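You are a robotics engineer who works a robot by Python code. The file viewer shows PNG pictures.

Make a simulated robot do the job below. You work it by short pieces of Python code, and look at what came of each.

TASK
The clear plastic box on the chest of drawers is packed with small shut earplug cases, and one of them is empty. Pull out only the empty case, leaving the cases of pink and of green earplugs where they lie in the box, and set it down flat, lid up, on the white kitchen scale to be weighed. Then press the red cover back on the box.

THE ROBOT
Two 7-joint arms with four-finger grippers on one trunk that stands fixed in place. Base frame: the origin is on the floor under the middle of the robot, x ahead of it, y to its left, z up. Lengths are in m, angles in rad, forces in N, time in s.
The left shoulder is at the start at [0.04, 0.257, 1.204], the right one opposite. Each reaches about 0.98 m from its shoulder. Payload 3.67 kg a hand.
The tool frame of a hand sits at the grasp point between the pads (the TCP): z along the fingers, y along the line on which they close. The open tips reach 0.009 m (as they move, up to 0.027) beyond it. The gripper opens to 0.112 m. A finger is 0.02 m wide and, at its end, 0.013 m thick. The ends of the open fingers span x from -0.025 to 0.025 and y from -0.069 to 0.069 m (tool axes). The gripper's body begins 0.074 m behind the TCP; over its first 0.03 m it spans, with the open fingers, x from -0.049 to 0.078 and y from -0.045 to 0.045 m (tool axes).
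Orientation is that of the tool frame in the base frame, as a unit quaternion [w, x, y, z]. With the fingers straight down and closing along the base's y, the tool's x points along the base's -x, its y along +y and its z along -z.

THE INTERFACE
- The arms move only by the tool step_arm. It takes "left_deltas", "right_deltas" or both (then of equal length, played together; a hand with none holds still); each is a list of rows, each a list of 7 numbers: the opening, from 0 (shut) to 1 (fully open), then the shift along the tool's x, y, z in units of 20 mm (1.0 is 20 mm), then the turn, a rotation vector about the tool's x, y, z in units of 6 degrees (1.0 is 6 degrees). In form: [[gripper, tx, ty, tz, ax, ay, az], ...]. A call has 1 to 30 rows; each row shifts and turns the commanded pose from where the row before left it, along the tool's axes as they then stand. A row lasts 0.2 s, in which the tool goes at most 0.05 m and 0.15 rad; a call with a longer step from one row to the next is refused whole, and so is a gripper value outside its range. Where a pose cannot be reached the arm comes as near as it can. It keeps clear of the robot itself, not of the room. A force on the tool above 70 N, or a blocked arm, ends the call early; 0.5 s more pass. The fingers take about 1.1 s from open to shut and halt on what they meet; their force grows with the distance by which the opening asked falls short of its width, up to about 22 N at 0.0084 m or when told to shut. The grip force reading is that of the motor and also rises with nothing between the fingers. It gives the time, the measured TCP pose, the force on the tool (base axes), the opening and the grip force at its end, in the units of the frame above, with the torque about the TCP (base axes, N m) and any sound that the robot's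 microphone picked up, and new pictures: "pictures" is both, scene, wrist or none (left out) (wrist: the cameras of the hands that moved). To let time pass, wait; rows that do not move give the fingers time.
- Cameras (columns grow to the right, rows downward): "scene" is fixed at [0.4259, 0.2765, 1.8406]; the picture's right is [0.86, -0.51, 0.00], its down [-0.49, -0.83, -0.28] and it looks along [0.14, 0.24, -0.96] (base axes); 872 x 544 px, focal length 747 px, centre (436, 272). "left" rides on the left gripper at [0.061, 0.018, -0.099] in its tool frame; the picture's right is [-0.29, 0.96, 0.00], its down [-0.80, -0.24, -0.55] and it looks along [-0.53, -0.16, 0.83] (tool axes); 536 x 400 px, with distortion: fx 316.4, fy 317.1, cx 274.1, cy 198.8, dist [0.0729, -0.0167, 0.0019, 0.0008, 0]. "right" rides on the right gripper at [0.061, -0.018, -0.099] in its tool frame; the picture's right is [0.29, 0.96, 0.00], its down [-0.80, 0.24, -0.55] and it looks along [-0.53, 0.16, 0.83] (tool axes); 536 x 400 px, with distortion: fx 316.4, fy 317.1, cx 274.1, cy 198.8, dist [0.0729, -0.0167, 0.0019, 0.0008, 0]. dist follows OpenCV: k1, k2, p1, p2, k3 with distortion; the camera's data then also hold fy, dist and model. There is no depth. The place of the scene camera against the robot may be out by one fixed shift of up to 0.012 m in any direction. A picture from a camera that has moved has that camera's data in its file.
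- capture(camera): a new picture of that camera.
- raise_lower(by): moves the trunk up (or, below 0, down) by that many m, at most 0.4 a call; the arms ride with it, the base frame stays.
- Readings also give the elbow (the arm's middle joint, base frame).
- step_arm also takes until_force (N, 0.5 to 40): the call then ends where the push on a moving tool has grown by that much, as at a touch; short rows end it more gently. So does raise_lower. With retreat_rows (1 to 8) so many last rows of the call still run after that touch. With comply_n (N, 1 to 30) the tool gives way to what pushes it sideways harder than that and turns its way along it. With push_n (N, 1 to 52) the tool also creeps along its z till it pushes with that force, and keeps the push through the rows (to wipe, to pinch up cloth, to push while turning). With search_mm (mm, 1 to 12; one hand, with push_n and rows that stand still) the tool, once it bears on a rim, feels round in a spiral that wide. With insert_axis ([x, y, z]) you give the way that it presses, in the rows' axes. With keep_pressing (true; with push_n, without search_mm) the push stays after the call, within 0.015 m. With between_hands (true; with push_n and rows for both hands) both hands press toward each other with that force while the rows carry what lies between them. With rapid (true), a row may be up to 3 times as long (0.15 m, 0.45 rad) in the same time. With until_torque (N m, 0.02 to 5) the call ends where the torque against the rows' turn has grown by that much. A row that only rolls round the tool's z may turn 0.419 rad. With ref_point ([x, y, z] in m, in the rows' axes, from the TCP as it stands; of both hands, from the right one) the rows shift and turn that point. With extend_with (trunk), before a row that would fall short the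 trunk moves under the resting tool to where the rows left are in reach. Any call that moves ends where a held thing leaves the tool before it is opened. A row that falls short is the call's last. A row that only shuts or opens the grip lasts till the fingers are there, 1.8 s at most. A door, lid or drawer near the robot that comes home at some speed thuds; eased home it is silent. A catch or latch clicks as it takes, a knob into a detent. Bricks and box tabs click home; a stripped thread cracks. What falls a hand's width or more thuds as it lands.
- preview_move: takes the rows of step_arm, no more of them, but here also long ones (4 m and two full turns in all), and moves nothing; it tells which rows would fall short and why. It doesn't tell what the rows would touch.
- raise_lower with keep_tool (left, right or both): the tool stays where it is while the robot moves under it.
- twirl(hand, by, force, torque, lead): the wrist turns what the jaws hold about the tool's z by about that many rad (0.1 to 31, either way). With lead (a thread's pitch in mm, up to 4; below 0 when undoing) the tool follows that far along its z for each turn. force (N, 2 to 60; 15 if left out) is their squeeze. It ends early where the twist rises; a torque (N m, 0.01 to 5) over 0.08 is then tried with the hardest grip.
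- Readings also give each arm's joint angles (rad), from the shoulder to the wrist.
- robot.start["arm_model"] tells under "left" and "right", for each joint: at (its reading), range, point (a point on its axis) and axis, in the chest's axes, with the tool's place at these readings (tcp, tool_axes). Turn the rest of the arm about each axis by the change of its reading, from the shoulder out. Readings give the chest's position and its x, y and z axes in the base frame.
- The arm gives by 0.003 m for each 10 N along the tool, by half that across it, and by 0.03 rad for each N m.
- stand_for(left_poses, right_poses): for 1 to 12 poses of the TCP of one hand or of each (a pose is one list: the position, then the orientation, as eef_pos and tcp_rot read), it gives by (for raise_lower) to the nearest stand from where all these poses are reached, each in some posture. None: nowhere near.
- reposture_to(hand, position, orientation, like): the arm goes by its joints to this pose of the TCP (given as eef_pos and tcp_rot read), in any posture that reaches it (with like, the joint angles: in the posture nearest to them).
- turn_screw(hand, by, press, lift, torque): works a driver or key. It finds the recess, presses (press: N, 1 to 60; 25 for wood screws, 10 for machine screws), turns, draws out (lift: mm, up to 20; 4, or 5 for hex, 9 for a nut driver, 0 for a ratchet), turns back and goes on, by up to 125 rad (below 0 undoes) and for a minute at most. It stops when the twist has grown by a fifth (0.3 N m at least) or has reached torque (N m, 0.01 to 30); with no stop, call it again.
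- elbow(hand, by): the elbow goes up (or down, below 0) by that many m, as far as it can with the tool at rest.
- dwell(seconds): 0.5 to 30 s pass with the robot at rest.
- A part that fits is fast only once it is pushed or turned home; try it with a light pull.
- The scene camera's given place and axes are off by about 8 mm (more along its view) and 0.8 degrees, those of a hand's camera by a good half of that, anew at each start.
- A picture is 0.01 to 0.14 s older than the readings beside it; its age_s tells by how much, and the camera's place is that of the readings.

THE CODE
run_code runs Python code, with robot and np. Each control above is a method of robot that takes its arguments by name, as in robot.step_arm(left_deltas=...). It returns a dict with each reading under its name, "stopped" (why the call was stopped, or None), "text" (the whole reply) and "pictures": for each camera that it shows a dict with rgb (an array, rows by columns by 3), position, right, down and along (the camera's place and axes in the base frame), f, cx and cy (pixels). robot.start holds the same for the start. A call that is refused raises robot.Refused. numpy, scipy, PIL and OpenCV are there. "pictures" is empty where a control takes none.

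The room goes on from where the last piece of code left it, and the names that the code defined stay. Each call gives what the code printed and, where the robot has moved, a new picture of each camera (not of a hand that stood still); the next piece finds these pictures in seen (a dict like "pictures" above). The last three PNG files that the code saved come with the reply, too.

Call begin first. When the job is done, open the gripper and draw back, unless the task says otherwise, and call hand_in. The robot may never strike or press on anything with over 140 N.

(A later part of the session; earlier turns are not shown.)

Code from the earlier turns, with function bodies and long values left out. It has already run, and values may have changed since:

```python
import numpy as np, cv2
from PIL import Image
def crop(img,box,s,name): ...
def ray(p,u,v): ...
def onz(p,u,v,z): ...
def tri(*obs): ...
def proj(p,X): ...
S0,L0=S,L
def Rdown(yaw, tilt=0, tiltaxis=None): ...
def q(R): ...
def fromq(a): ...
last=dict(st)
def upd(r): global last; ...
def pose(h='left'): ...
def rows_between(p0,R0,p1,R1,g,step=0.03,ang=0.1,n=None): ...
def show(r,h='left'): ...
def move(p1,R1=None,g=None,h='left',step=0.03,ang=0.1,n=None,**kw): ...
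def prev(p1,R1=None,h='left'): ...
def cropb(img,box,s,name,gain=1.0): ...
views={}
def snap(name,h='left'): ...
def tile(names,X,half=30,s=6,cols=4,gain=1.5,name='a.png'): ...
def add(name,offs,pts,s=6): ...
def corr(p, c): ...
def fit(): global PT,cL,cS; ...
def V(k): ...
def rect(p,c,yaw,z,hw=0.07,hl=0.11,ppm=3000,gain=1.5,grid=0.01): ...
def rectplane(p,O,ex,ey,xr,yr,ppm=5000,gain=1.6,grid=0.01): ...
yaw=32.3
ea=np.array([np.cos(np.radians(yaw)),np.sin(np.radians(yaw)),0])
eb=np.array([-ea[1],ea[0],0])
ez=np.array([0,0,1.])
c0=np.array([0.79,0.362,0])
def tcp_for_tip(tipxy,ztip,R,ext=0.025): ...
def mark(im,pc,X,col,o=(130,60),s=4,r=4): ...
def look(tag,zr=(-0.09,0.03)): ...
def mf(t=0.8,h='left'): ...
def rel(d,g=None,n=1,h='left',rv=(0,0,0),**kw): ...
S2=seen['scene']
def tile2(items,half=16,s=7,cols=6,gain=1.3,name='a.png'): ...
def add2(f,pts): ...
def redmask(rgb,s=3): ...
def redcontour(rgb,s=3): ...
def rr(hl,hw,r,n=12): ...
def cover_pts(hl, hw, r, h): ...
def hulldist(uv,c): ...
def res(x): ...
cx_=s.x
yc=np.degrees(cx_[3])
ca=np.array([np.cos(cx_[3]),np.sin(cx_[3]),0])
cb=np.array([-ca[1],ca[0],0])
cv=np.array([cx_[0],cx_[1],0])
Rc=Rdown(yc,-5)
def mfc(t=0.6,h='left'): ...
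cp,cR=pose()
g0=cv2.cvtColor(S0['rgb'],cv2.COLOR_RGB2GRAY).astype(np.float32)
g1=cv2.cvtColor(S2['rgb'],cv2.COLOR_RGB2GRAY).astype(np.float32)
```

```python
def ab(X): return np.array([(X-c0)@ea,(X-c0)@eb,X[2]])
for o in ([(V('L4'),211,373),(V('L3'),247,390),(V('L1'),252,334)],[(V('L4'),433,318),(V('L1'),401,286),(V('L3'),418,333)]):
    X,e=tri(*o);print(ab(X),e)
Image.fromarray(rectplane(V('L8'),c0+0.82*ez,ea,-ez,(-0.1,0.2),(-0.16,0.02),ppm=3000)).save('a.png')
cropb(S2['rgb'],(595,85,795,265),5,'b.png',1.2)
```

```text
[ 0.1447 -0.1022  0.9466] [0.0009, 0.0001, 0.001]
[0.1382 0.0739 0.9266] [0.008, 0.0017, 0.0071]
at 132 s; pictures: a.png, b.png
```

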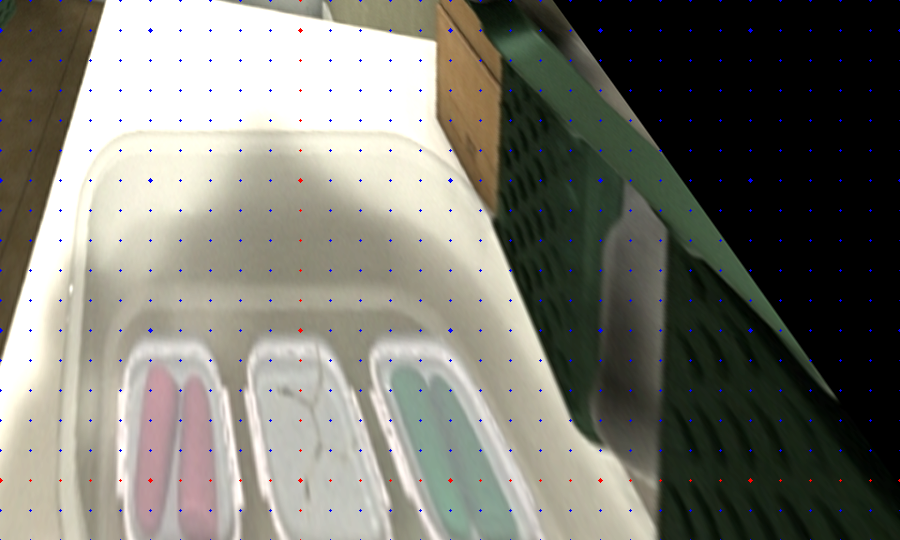

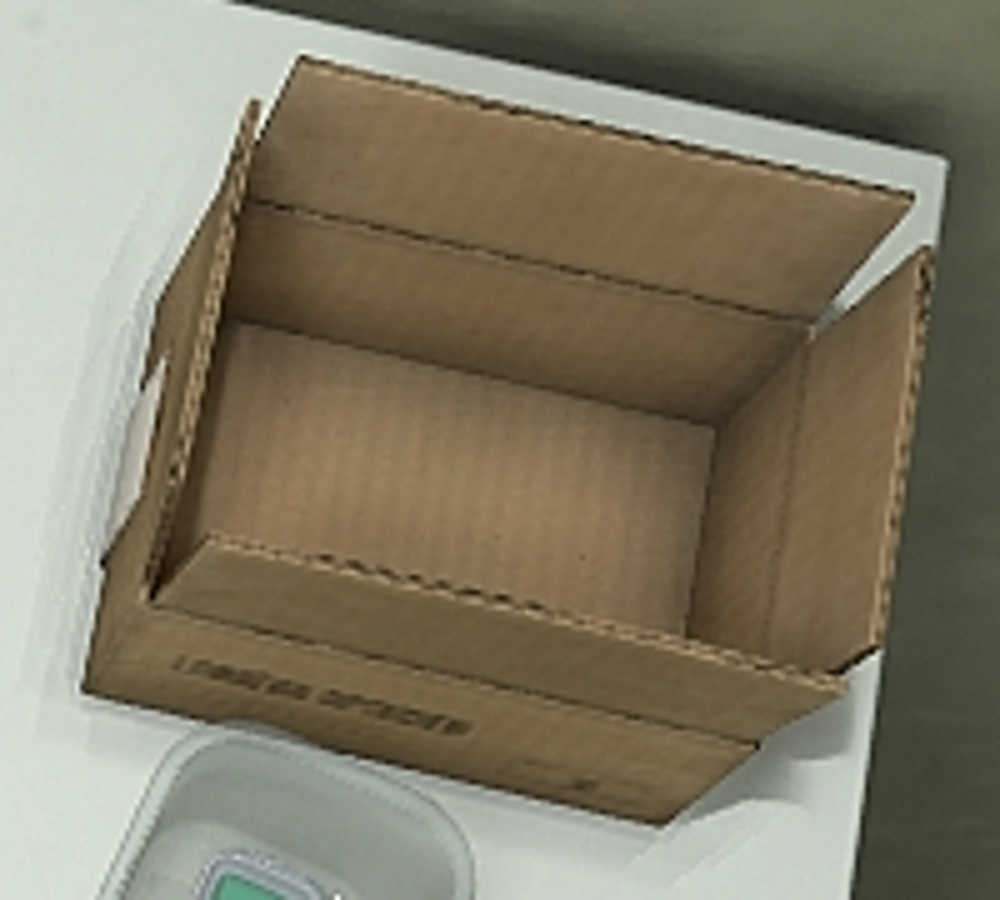

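```python
print(cR.as_matrix(),cp)
yb=31.7
ea2=np.array([np.cos(np.radians(yb)),np.sin(np.radians(yb)),0]);eb2=np.array([-ea2[1],ea2[0],0])
bc=c0+0.001*ea+0.0002*eb
Rb=Rdown(yb,-4.9)
rel(0.045*ez,n=3)
r=move(bc-0.01*ea+1.01*ez,Rb,step=0.025)
print(last['left_joint angles'])
p=snap('R30','right')
Image.fromarray(np.clip(p['rgb'][::-1,::-1]*1.6,0,255).astype(np.uint8)).resize((1340,1000),Image.BICUBIC).save('a.png')
```

```text
[[-0.707  -0.7049  0.058 ]
 [-0.7024  0.7094  0.0585]
 [-0.0824  0.0006 -0.9966]] [0.4605 0.6845 0.8471]
t 138.4 stop None p [0.7824 0.3563 1.0099] z [ 0.0748  0.044  -0.9962] y [-0.524   0.8517 -0.0017] F [1.2, -0.2, -0.2] T [-0.02, 0.0, 0.02] open 0.0974 gf 22.2
    ["left joints allow a turn about the tool's z of: [3.665, -2.443]"]
    err [ 0.0001 -0.0011 -0.0001] [-0.0427 -0.1171 -0.0971]
[1.562, 0.405, -1.0, 0.628, 1.031, -1.812, 0.679]
at 138 s; pictures: scene, left, a.png
```

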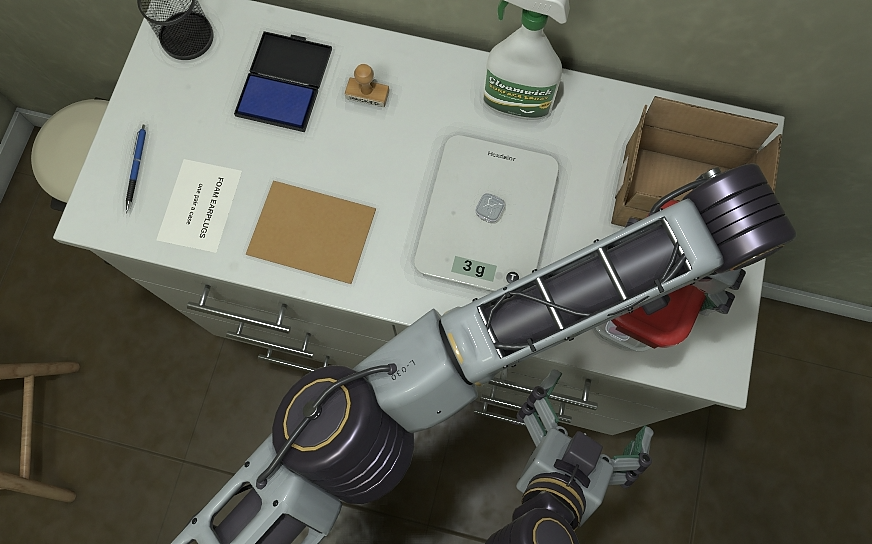

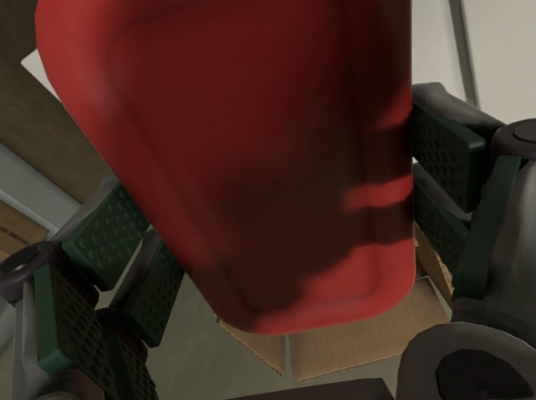

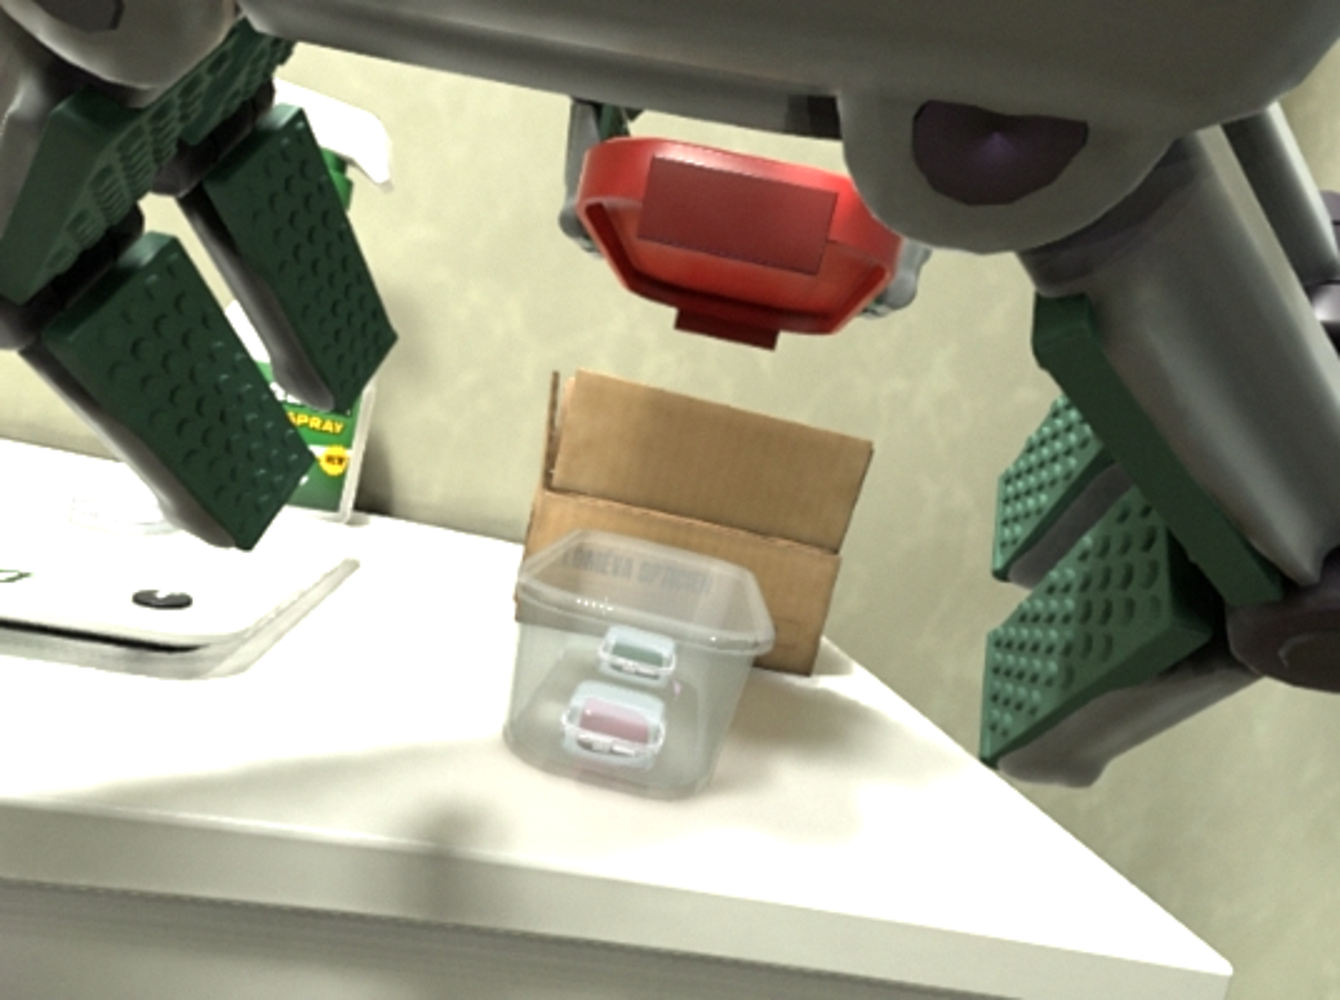

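```python
r=move(bc-0.001*ea+0.93*ez,Rb,step=0.012,until_force=3)
r=move(bc-0.001*ea+0.918*ez,Rb,step=0.004,until_force=3);mf()
rel(-0.038*ez+0.006*eb,h='right',n=4)
p=snap('R31','right');print(ab(p['position']))
def side(k,a=0.0,name='a.png',zr=(-0.06,0.03)):
    Image.fromarray(rectplane(views[k],bc+a*ea2+0.882*ez,-eb2,-ez,(-0.085,0.075),zr,ppm=9000,gain=1.5)).save(name)
side('R31')
```

```text
t 142.6 stop None p [0.7895 0.3632 0.9307] z [ 0.0734  0.0416 -0.9964] y [-0.524   0.8517 -0.0031] F [0.0, -0.4, -0.6] T [0.04, -0.01, 0.02] open 0.0974 gf 21.9
    ["left joints allow a turn about the tool's z of: [3.665, -2.443]"]
    err [-0.0004  0.001   0.0007] [-0.1842 -0.0382 -0.1005]
t 143.8 stop None p [0.7893 0.361  0.9177] z [ 0.0748  0.044  -0.9962] y [-0.524   0.8517 -0.0017] F [0.3, -0.2, -0.2] T [0.01, 0.01, 0.01] open 0.0974 gf 21.8
    ["left joints allow a turn about the tool's z of: [3.665, -2.443]"]
    err [-0.0006 -0.0012 -0.0003] [-0.0427 -0.1171 -0.0971]
  meanF a,b,z [ 0.0776  0.4596 -0.18  ] tcp a,b,z [-0.0007 -0.0002  0.9172] open 0.0974 gf 21.4 T [0.0, 0.03, -0.01]
[-0.3037  0.0001  0.9015]
at 147 s; pictures: scene, right, left, a.png
```

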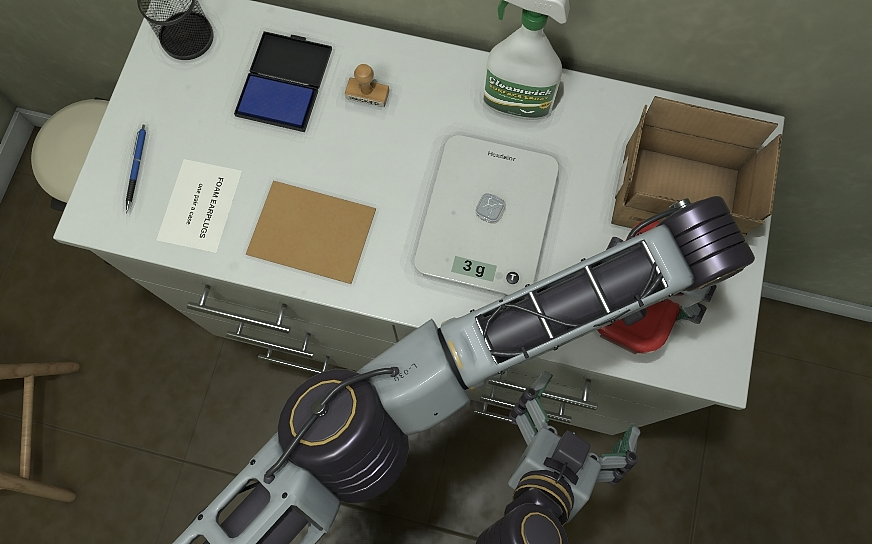

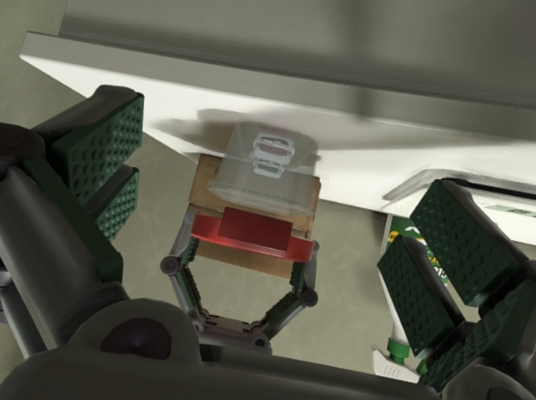

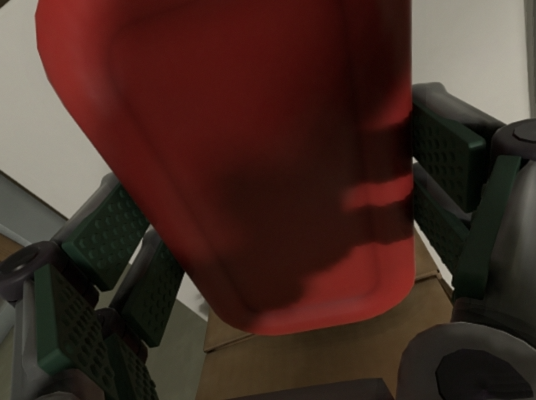

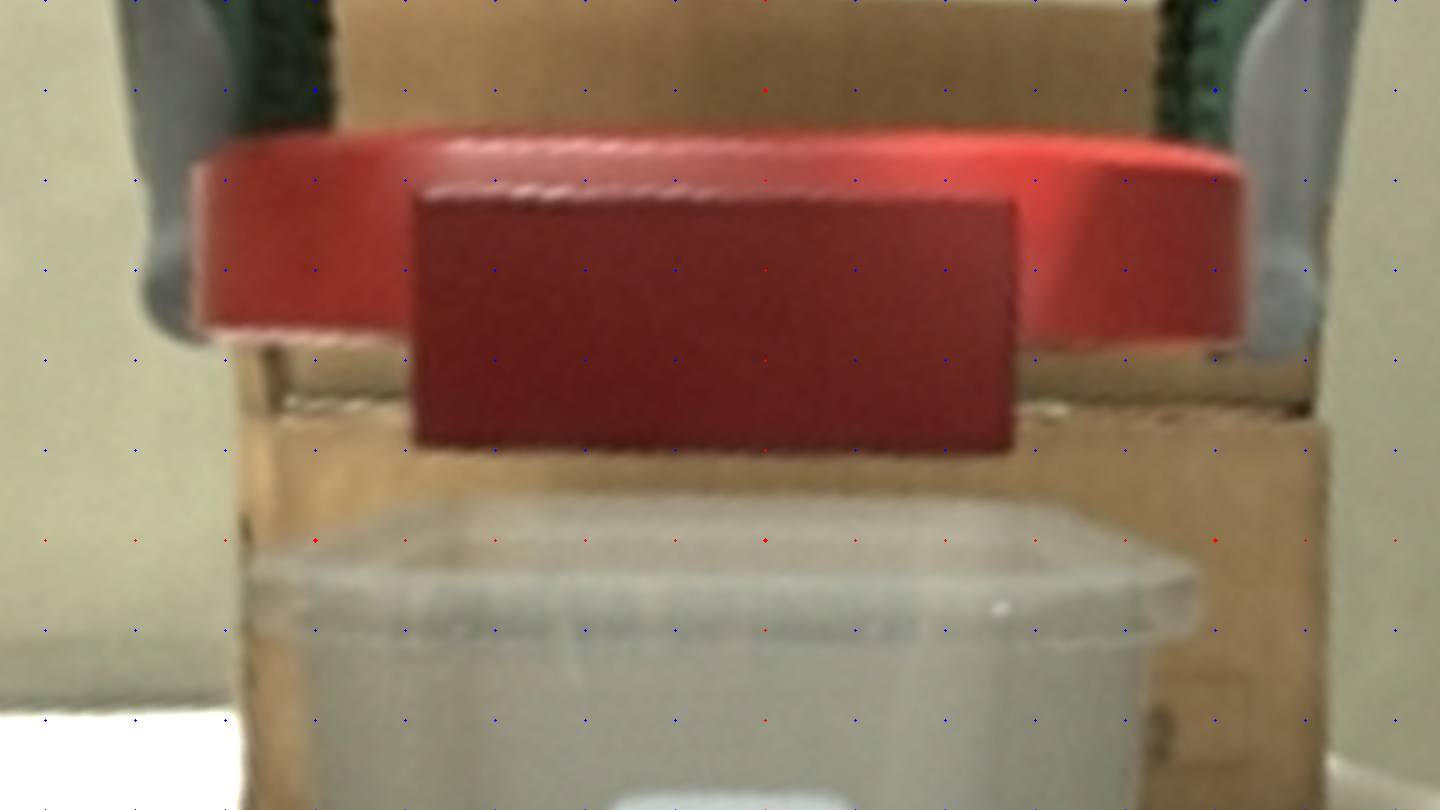

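```python
Rb=Rdown(32.0,-4.8)
aim=bc-0.0005*ea
r=move(aim+0.910*ez,Rb,step=0.003,until_force=3);f=mf(0.5)
for z in (0.905,0.902,0.899,0.896):
    p,R=pose()
    d=aim+z*ez-p; d[:2]*=0.5
    rel(d,until_force=2.5);f=mf(0.5)
    if f[2]>1: break
snap('R32','right');side('R32')
```

```text
t 147.6 stop None p [0.7917 0.3617 0.911 ] z [ 0.0713  0.0413 -0.9966] y [-0.531   0.8474 -0.0029] F [-0.3, -0.7, 0.8] T [0.03, 0.03, 0.01] open 0.0974 gf 22.0
    ["left joints allow a turn about the tool's z of: [3.665, -2.443]"]
    err [ 0.0014 -0.0007  0.001 ] [-0.18   -0.0235  0.073 ]
  meanF a,b,z [-0.0956  0.1669 -0.32  ] tcp a,b,z [ 0.0014 -0.0003  0.9106] open 0.0974 gf 22.2 T [-0.02, 0.02, -0.03]
  meanF a,b,z [0.4976 0.3006 1.31  ] tcp a,b,z [0.0002 0.0006 0.907 ] open 0.0974 gf 22.1 T [0.11, -0.14, -0.01]
at 149 s; pictures: scene, left, a.png
```

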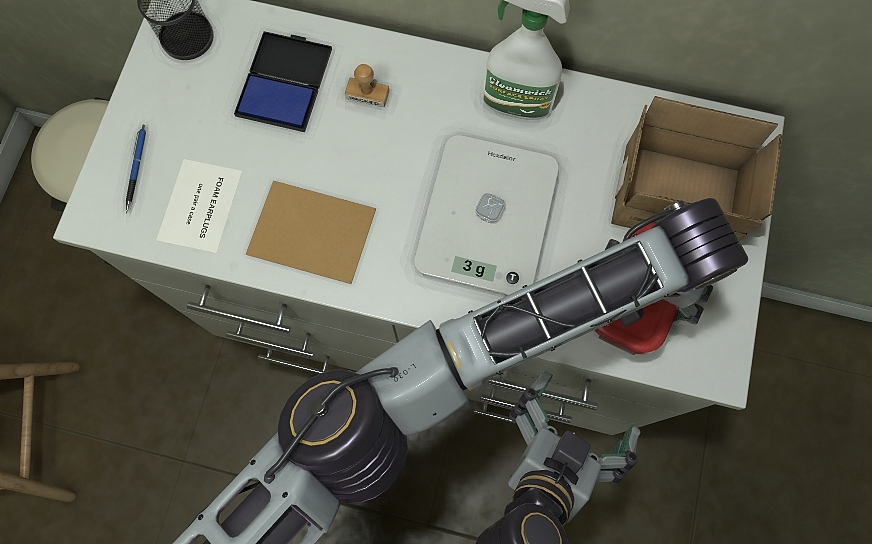

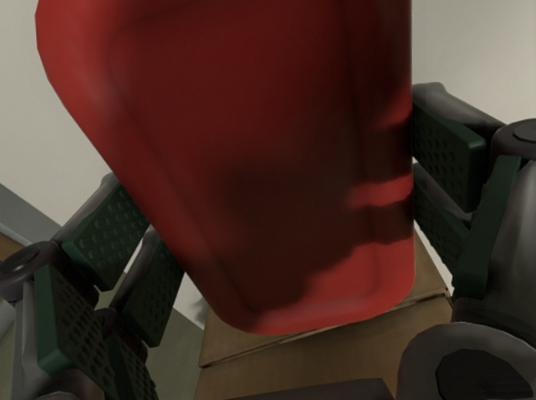

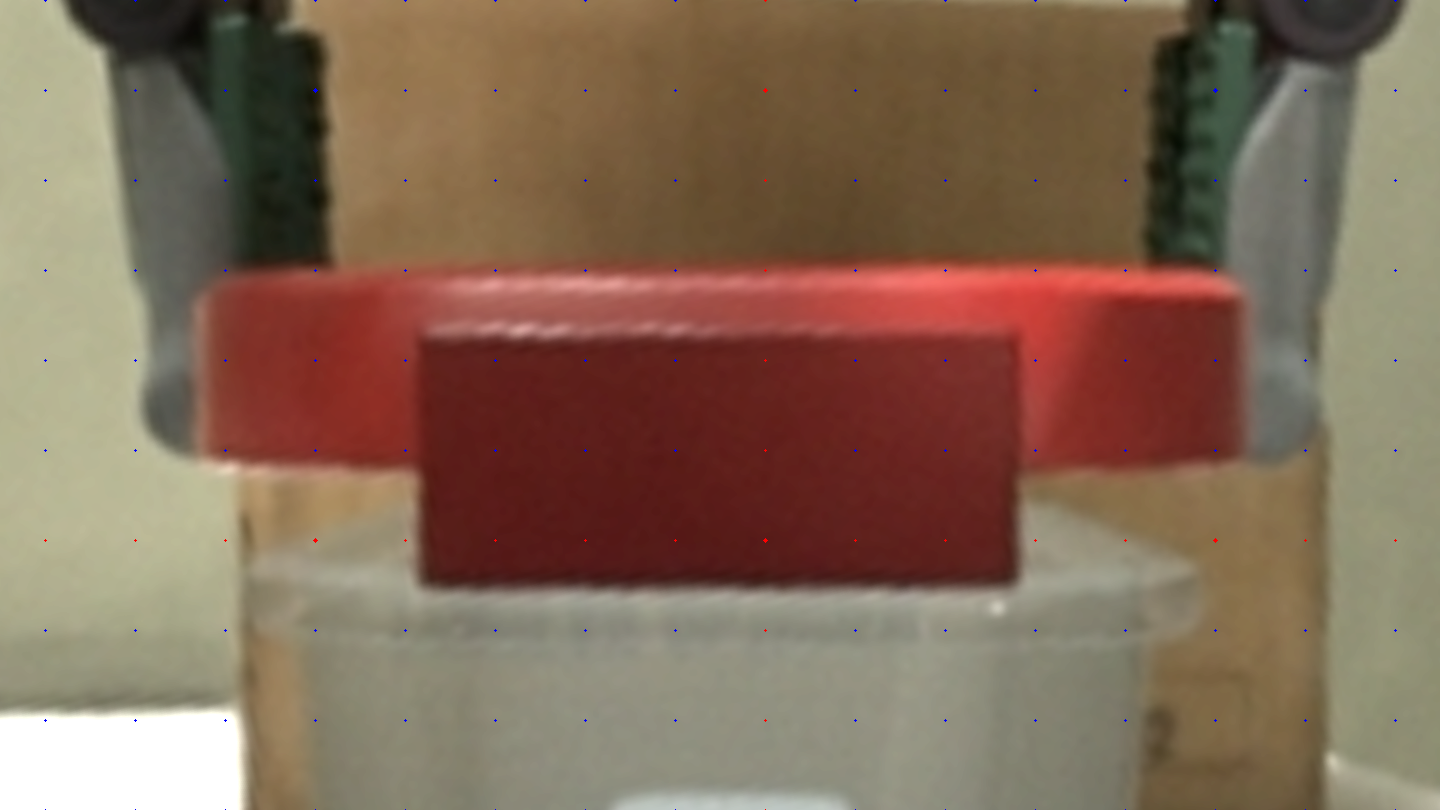

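```python
rel(0.003*ez);mf(0.5)
Rrt=Rdown(60,-52)
prev([0.725,0.185,0.895],Rrt,h='right')
```

```text
meanF a,b,z [ 0.0632  0.1375 -0.5   ] tcp a,b,z [0.0005 0.0018 0.9086] open 0.0974 gf 21.6 T [-0.01, -0.04, -0.01]
5 every row is in reach
at 150 s; pictures: scene
```

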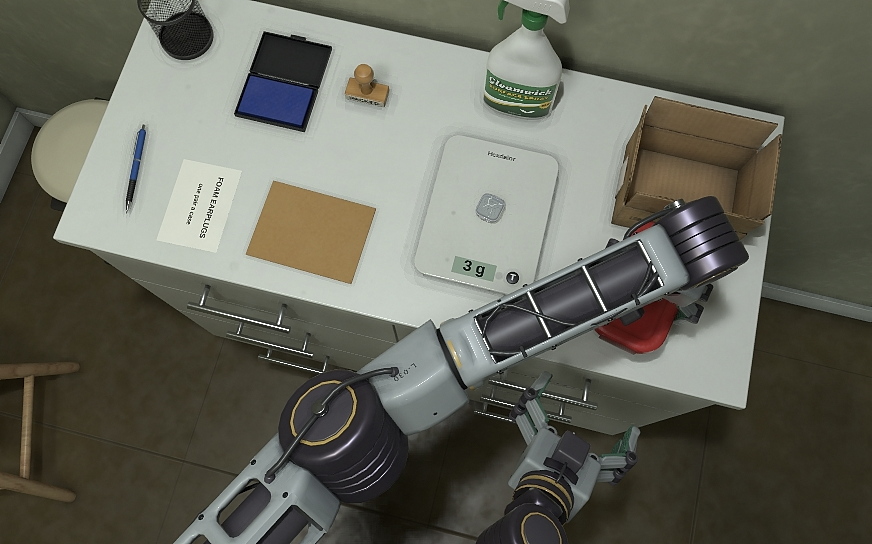

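```python
r=move([0.68,0.17,0.90],Rdown(45,-52),h='right',until_force=5)
pr=prev([0.80,0.16,0.895],Rdown(62,-52),h='right')
if 'every row' in pr['text']:
    r=move([0.80,0.16,0.895],Rdown(62,-52),h='right',until_force=5)
p=snap('R33','right');print(ab(p['position']))
def obl(k,name='a.png',zr=(-0.06,0.04)):
    p=views[k];d=bc+0.882*ez-p['position'];d[2]=0;d/=np.linalg.norm(d)
    im=rectplane(p,bc+0.882*ez,np.cross(d,ez),-ez,(-0.11,0.11),zr,ppm=7000,gain=1.5)
    Image.fromarray(im).save(name)
obl('R33')
```

```text
t 155.3 stop None p [0.6798 0.1693 0.8997] z [ 0.5548  0.5585 -0.6167] y [-0.7078  0.7064  0.0029] F [0.6, -0.4, -0.3] T [-0.01, 0.01, -0.02] open 0.1121 gf 0.0
    ["right joints allow a turn about the tool's z of: [6.283, -2.094]"]
    err [-0.0002 -0.0007 -0.0003] [0.0646 0.1723 0.0568]
4 every row is in reach
t 163.3 stop None p [0.8023 0.1609 0.8957] z [ 0.3766  0.6928 -0.615 ] y [-0.8806  0.4739 -0.0054] F [0.6, 0.2, -0.1] T [0.03, 0.03, 0.0] open 0.1121 gf 0.0
    ["right joints allow a turn about the tool's z of: [4.189, -1.745]"]
    err [0.0023 0.0009 0.0007] [-0.102  -0.2965 -0.2891]
[-0.1897 -0.2504  0.9088]
at 163 s; pictures: scene, right, a.png
```

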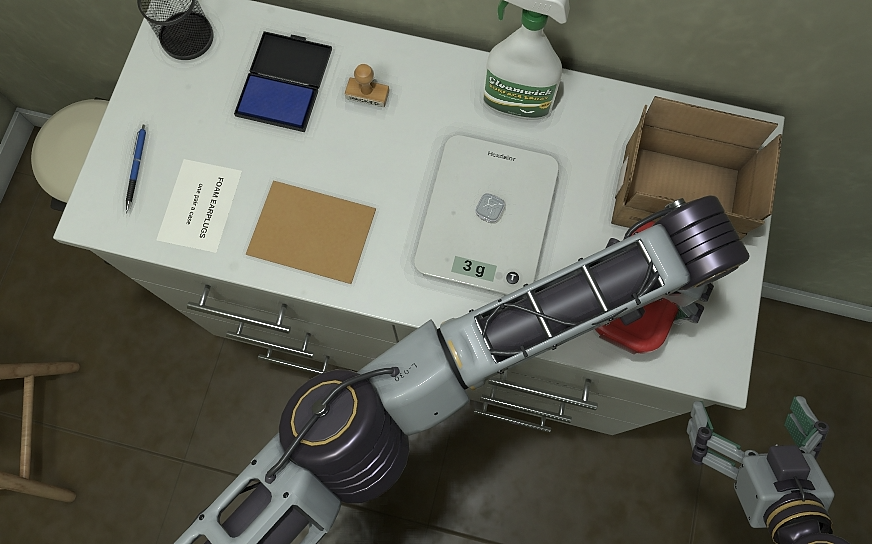

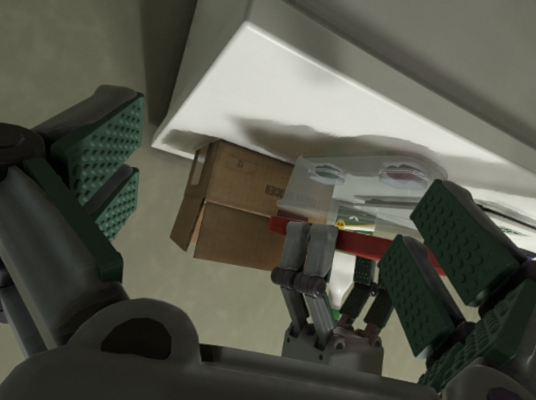

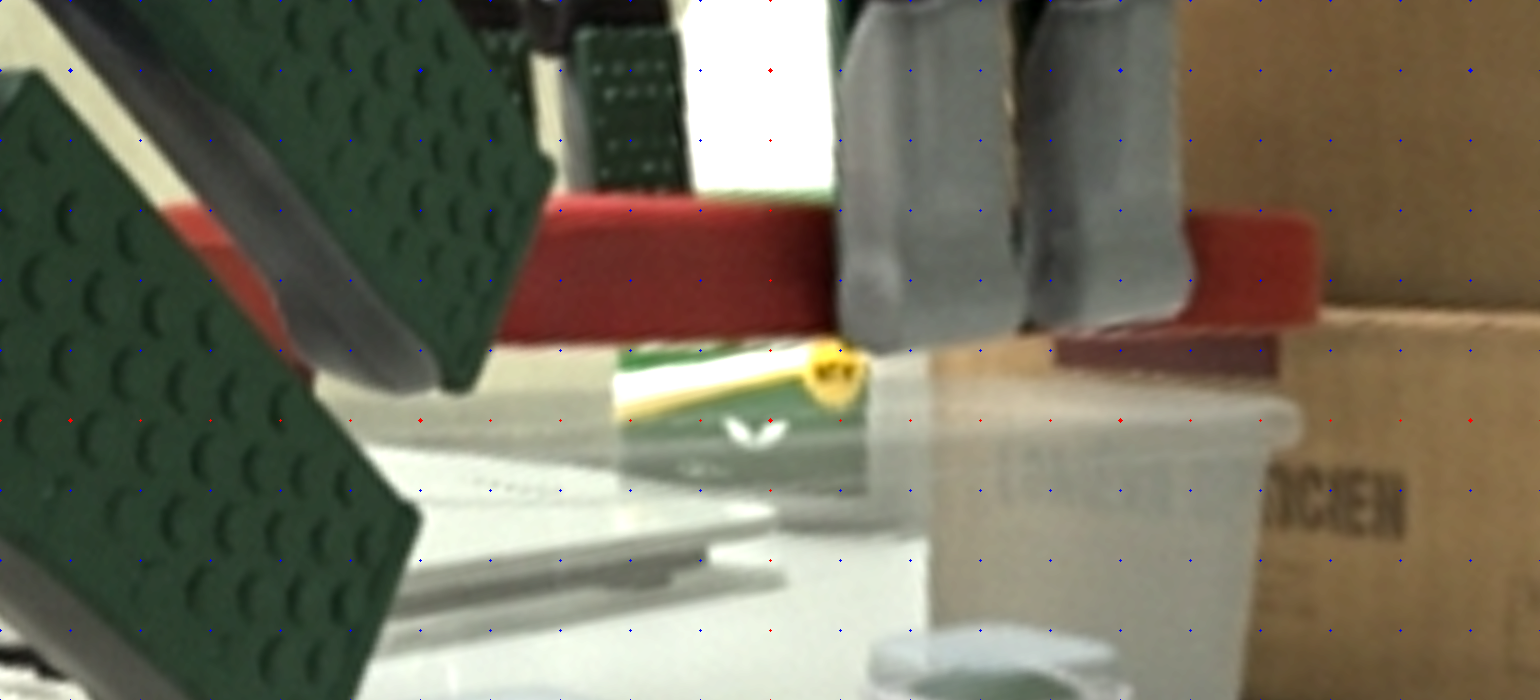

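```python
r=move([0.772,0.17,0.895],Rdown(78,-52),h='right')
p=snap('R34','right');print(ab(p['position']))
obl('R34');mf(0.5)
```

```text
t 164.4 stop None p [0.7709 0.1693 0.8951] z [ 0.1619  0.7728 -0.6137] y [-0.9787  0.2052  0.0001] F [-0.2, -0.6, 0.2] T [0.03, 0.01, -0.03] open 0.1121 gf 0.0
    ["right joints allow a turn about the tool's z of: [4.363, -1.571]"]
    err [-0.0011 -0.0007  0.0001] [ 0.1436 -0.0229  0.1603]
[-0.1865 -0.2485  0.9074]
  meanF a,b,z [-0.1789  0.0539 -0.43  ] tcp a,b,z [0.0011 0.0011 0.9082] open 0.0974 gf 21.5 T [0.02, 0.01, -0.01]
at 165 s; pictures: scene, right, a.png
```

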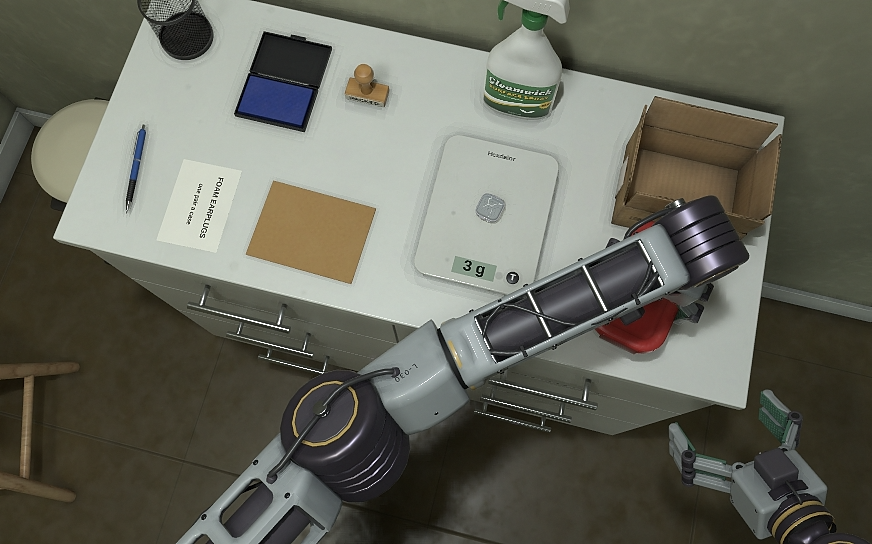

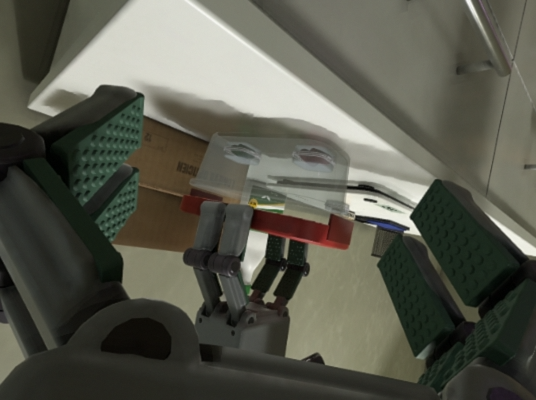

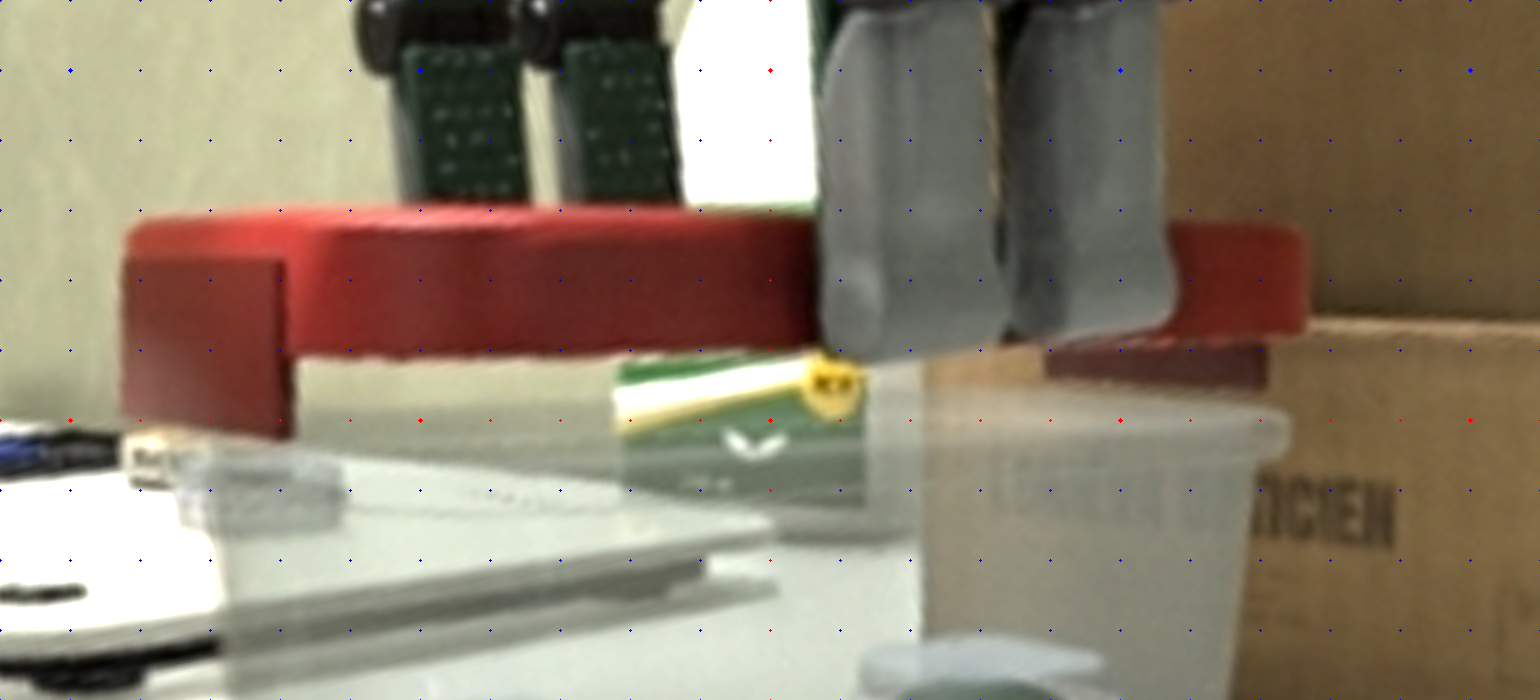

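```python
aim=c0+0.0034*ea+0.0004*eb
r=move(aim+0.910*ez,Rb,until_force=3);f=mf(0.5)
snap('R35','right');obl('R35')
```

```text
t 165.8 stop None p [0.7912 0.3646 0.9101] z [ 0.0727  0.0504 -0.9961] y [-0.5382  0.8428  0.0033] F [0.1, 0.5, -0.3] T [-0.01, 0.01, 0.03] open 0.0974 gf 21.6
    ["left joints allow a turn about the tool's z of: [3.665, -2.443]"]
    err [-0.0015  0.0004  0.0001] [ 0.3062 -0.1273  0.5605]
  meanF a,b,z [ 0.0814 -0.0396 -0.52  ] tcp a,b,z [0.0024 0.0014 0.9101] open 0.0974 gf 22.2 T [0.02, -0.02, 0.04]
at 166 s; pictures: scene, a.png
```

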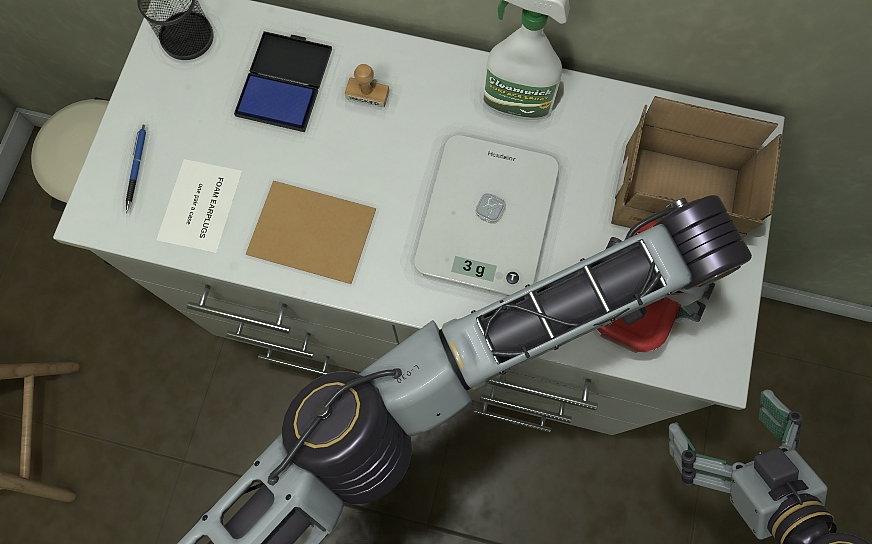

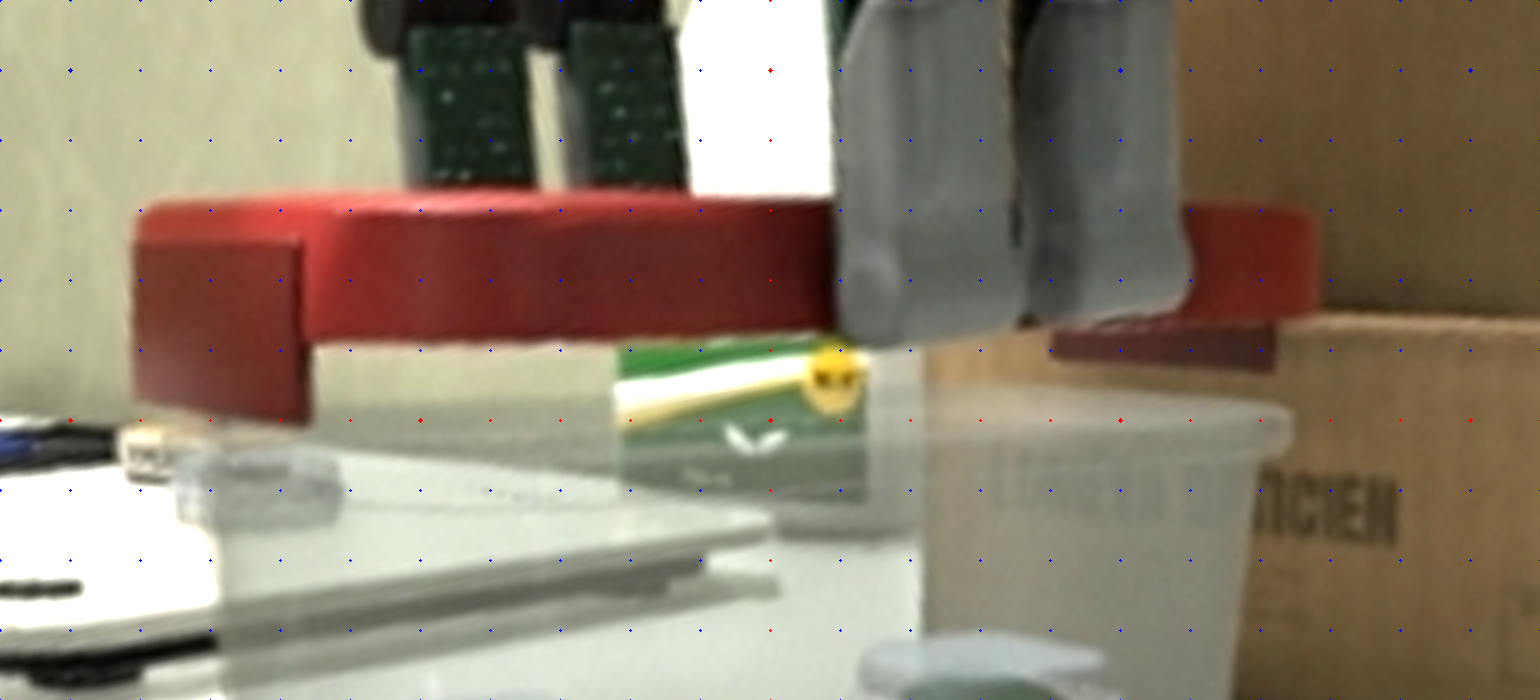

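```python
rel(0.001*ea-0.0008*eb-0.002*ez,rv=(-0.15,0.05,-0.35),until_force=3);f=mf(0.5)
for i in range(5):
    if f[2]>0.8: break
    p,R=pose();d=(aim-p)*0.4;d[2]=-0.002
    rel(d,until_force=2.5);f=mf(0.5)
print(pose()[1].as_matrix())
snap('R36','right');obl('R36')
```

```text
meanF a,b,z [ 0.0639 -0.348  -0.55  ] tcp a,b,z [0.0031 0.0005 0.9084] open 0.0974 gf 21.8 T [-0.01, 0.0, -0.02]
  meanF a,b,z [-0.2923  0.0428 -0.6   ] tcp a,b,z [0.003  0.0007 0.9066] open 0.0974 gf 21.9 T [-0.03, -0.02, -0.02]
  meanF a,b,z [-0.206  0.142 -0.52 ] tcp a,b,z [ 0.0039 -0.0007  0.9046] open 0.0974 gf 22.5 T [-0.01, -0.04, 0.01]
  meanF a,b,z [-0.0449  0.1349  0.04  ] tcp a,b,z [ 0.0035 -0.0002  0.9022] open 0.0974 gf 22.0 T [0.0, 0.02, 0.04]
  meanF a,b,z [ 0.0863 -0.1255 -0.26  ] tcp a,b,z [0.0017 0.0006 0.9001] open 0.0974 gf 22.3 T [-0.01, 0.02, -0.01]
  meanF a,b,z [-0.0418  0.1211 -0.46  ] tcp a,b,z [0.0042 0.0004 0.8989] open 0.0974 gf 21.5 T [0.03, -0.01, -0.03]
[[-0.8451 -0.5295  0.0736]
 [-0.5274  0.8483  0.0481]
 [-0.0879  0.0019 -0.9961]]
at 173 s; pictures: scene, left, a.png
```

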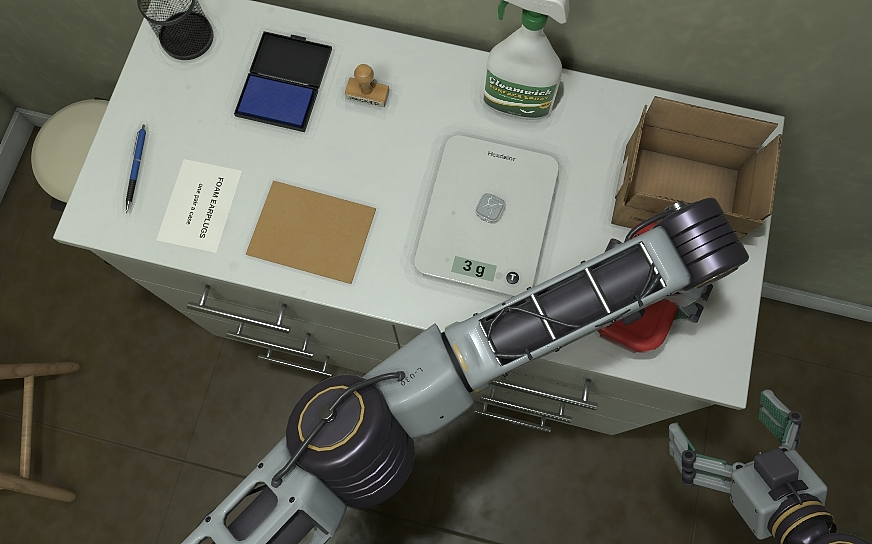

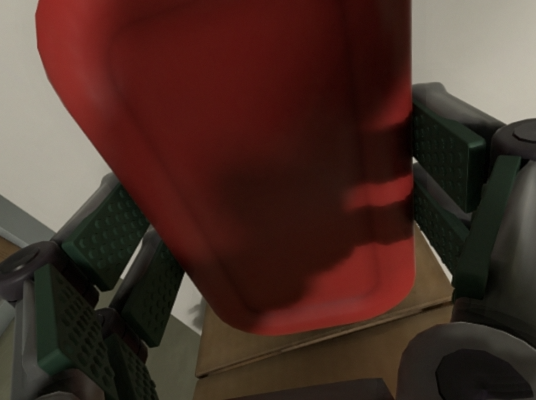

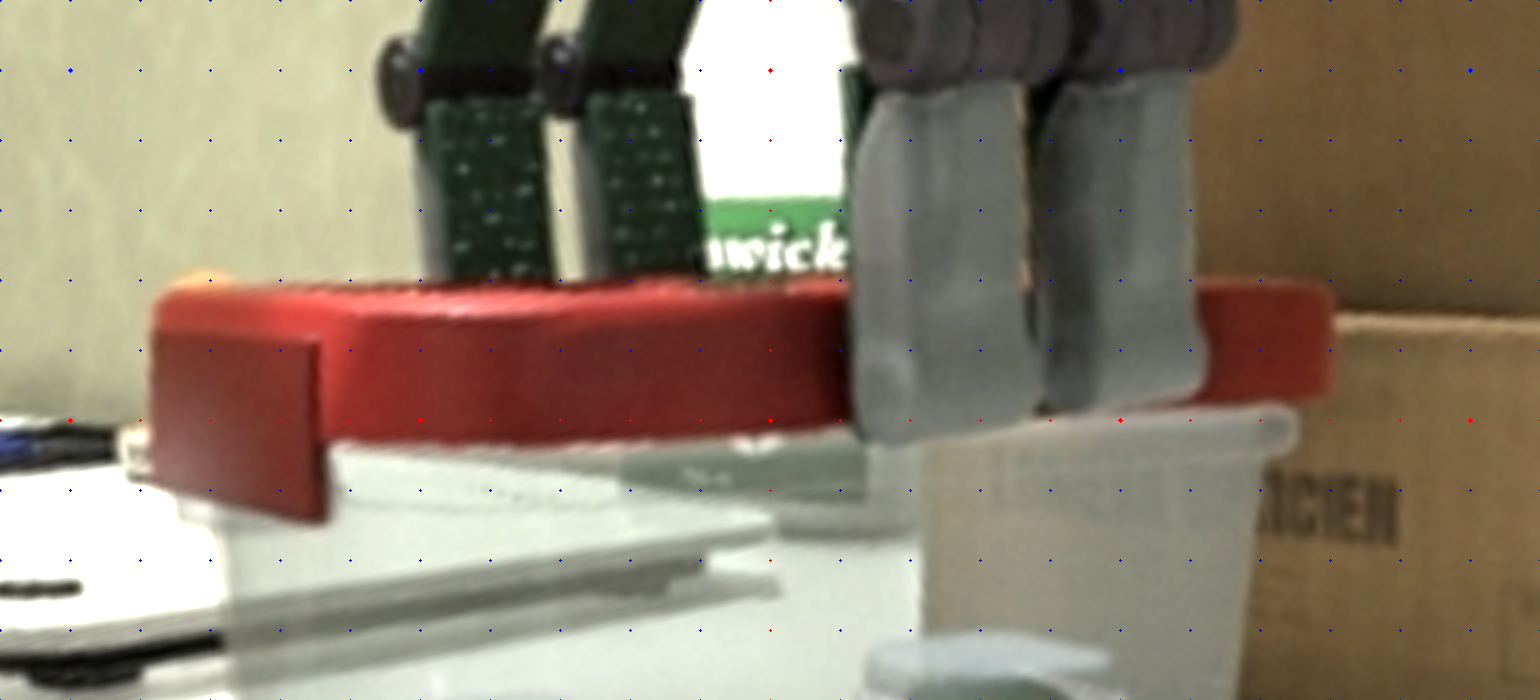

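```python
aim=c0+0.0037*ea+0.0003*eb
for i in range(10):
    p,R=pose();d=(aim-p)*0.3;d[2]=-0.002
    r=rel(d,until_force=3);f=mf(0.5)
    if f[2]>1.0: break
print(r['text'][-300:])
snap('R37','right');obl('R37')
```

```text
meanF a,b,z [0.2837 0.5423 2.72  ] tcp a,b,z [0.0037 0.0005 0.8967] open 0.0974 gf 22.2 T [0.0, 0.2, -0.02]
08, 0.59, -2.815, -0.805, -1.389]
right_elbow: [0.3831, -0.177, 1.1381]
left joints allow a turn about the tool's z of: [3.665, -2.443]
trunk travel left (down, up): [-0.232, 0.282]
chest position: [0.0067, 0.0022, 1.1079]
chest axes: [[1.0, 0.0, -0.0062], [0.0, 1.0, -0.0016], [0.0062, 0.0016, 1.0]]
at 174 s; pictures: scene, a.png
```

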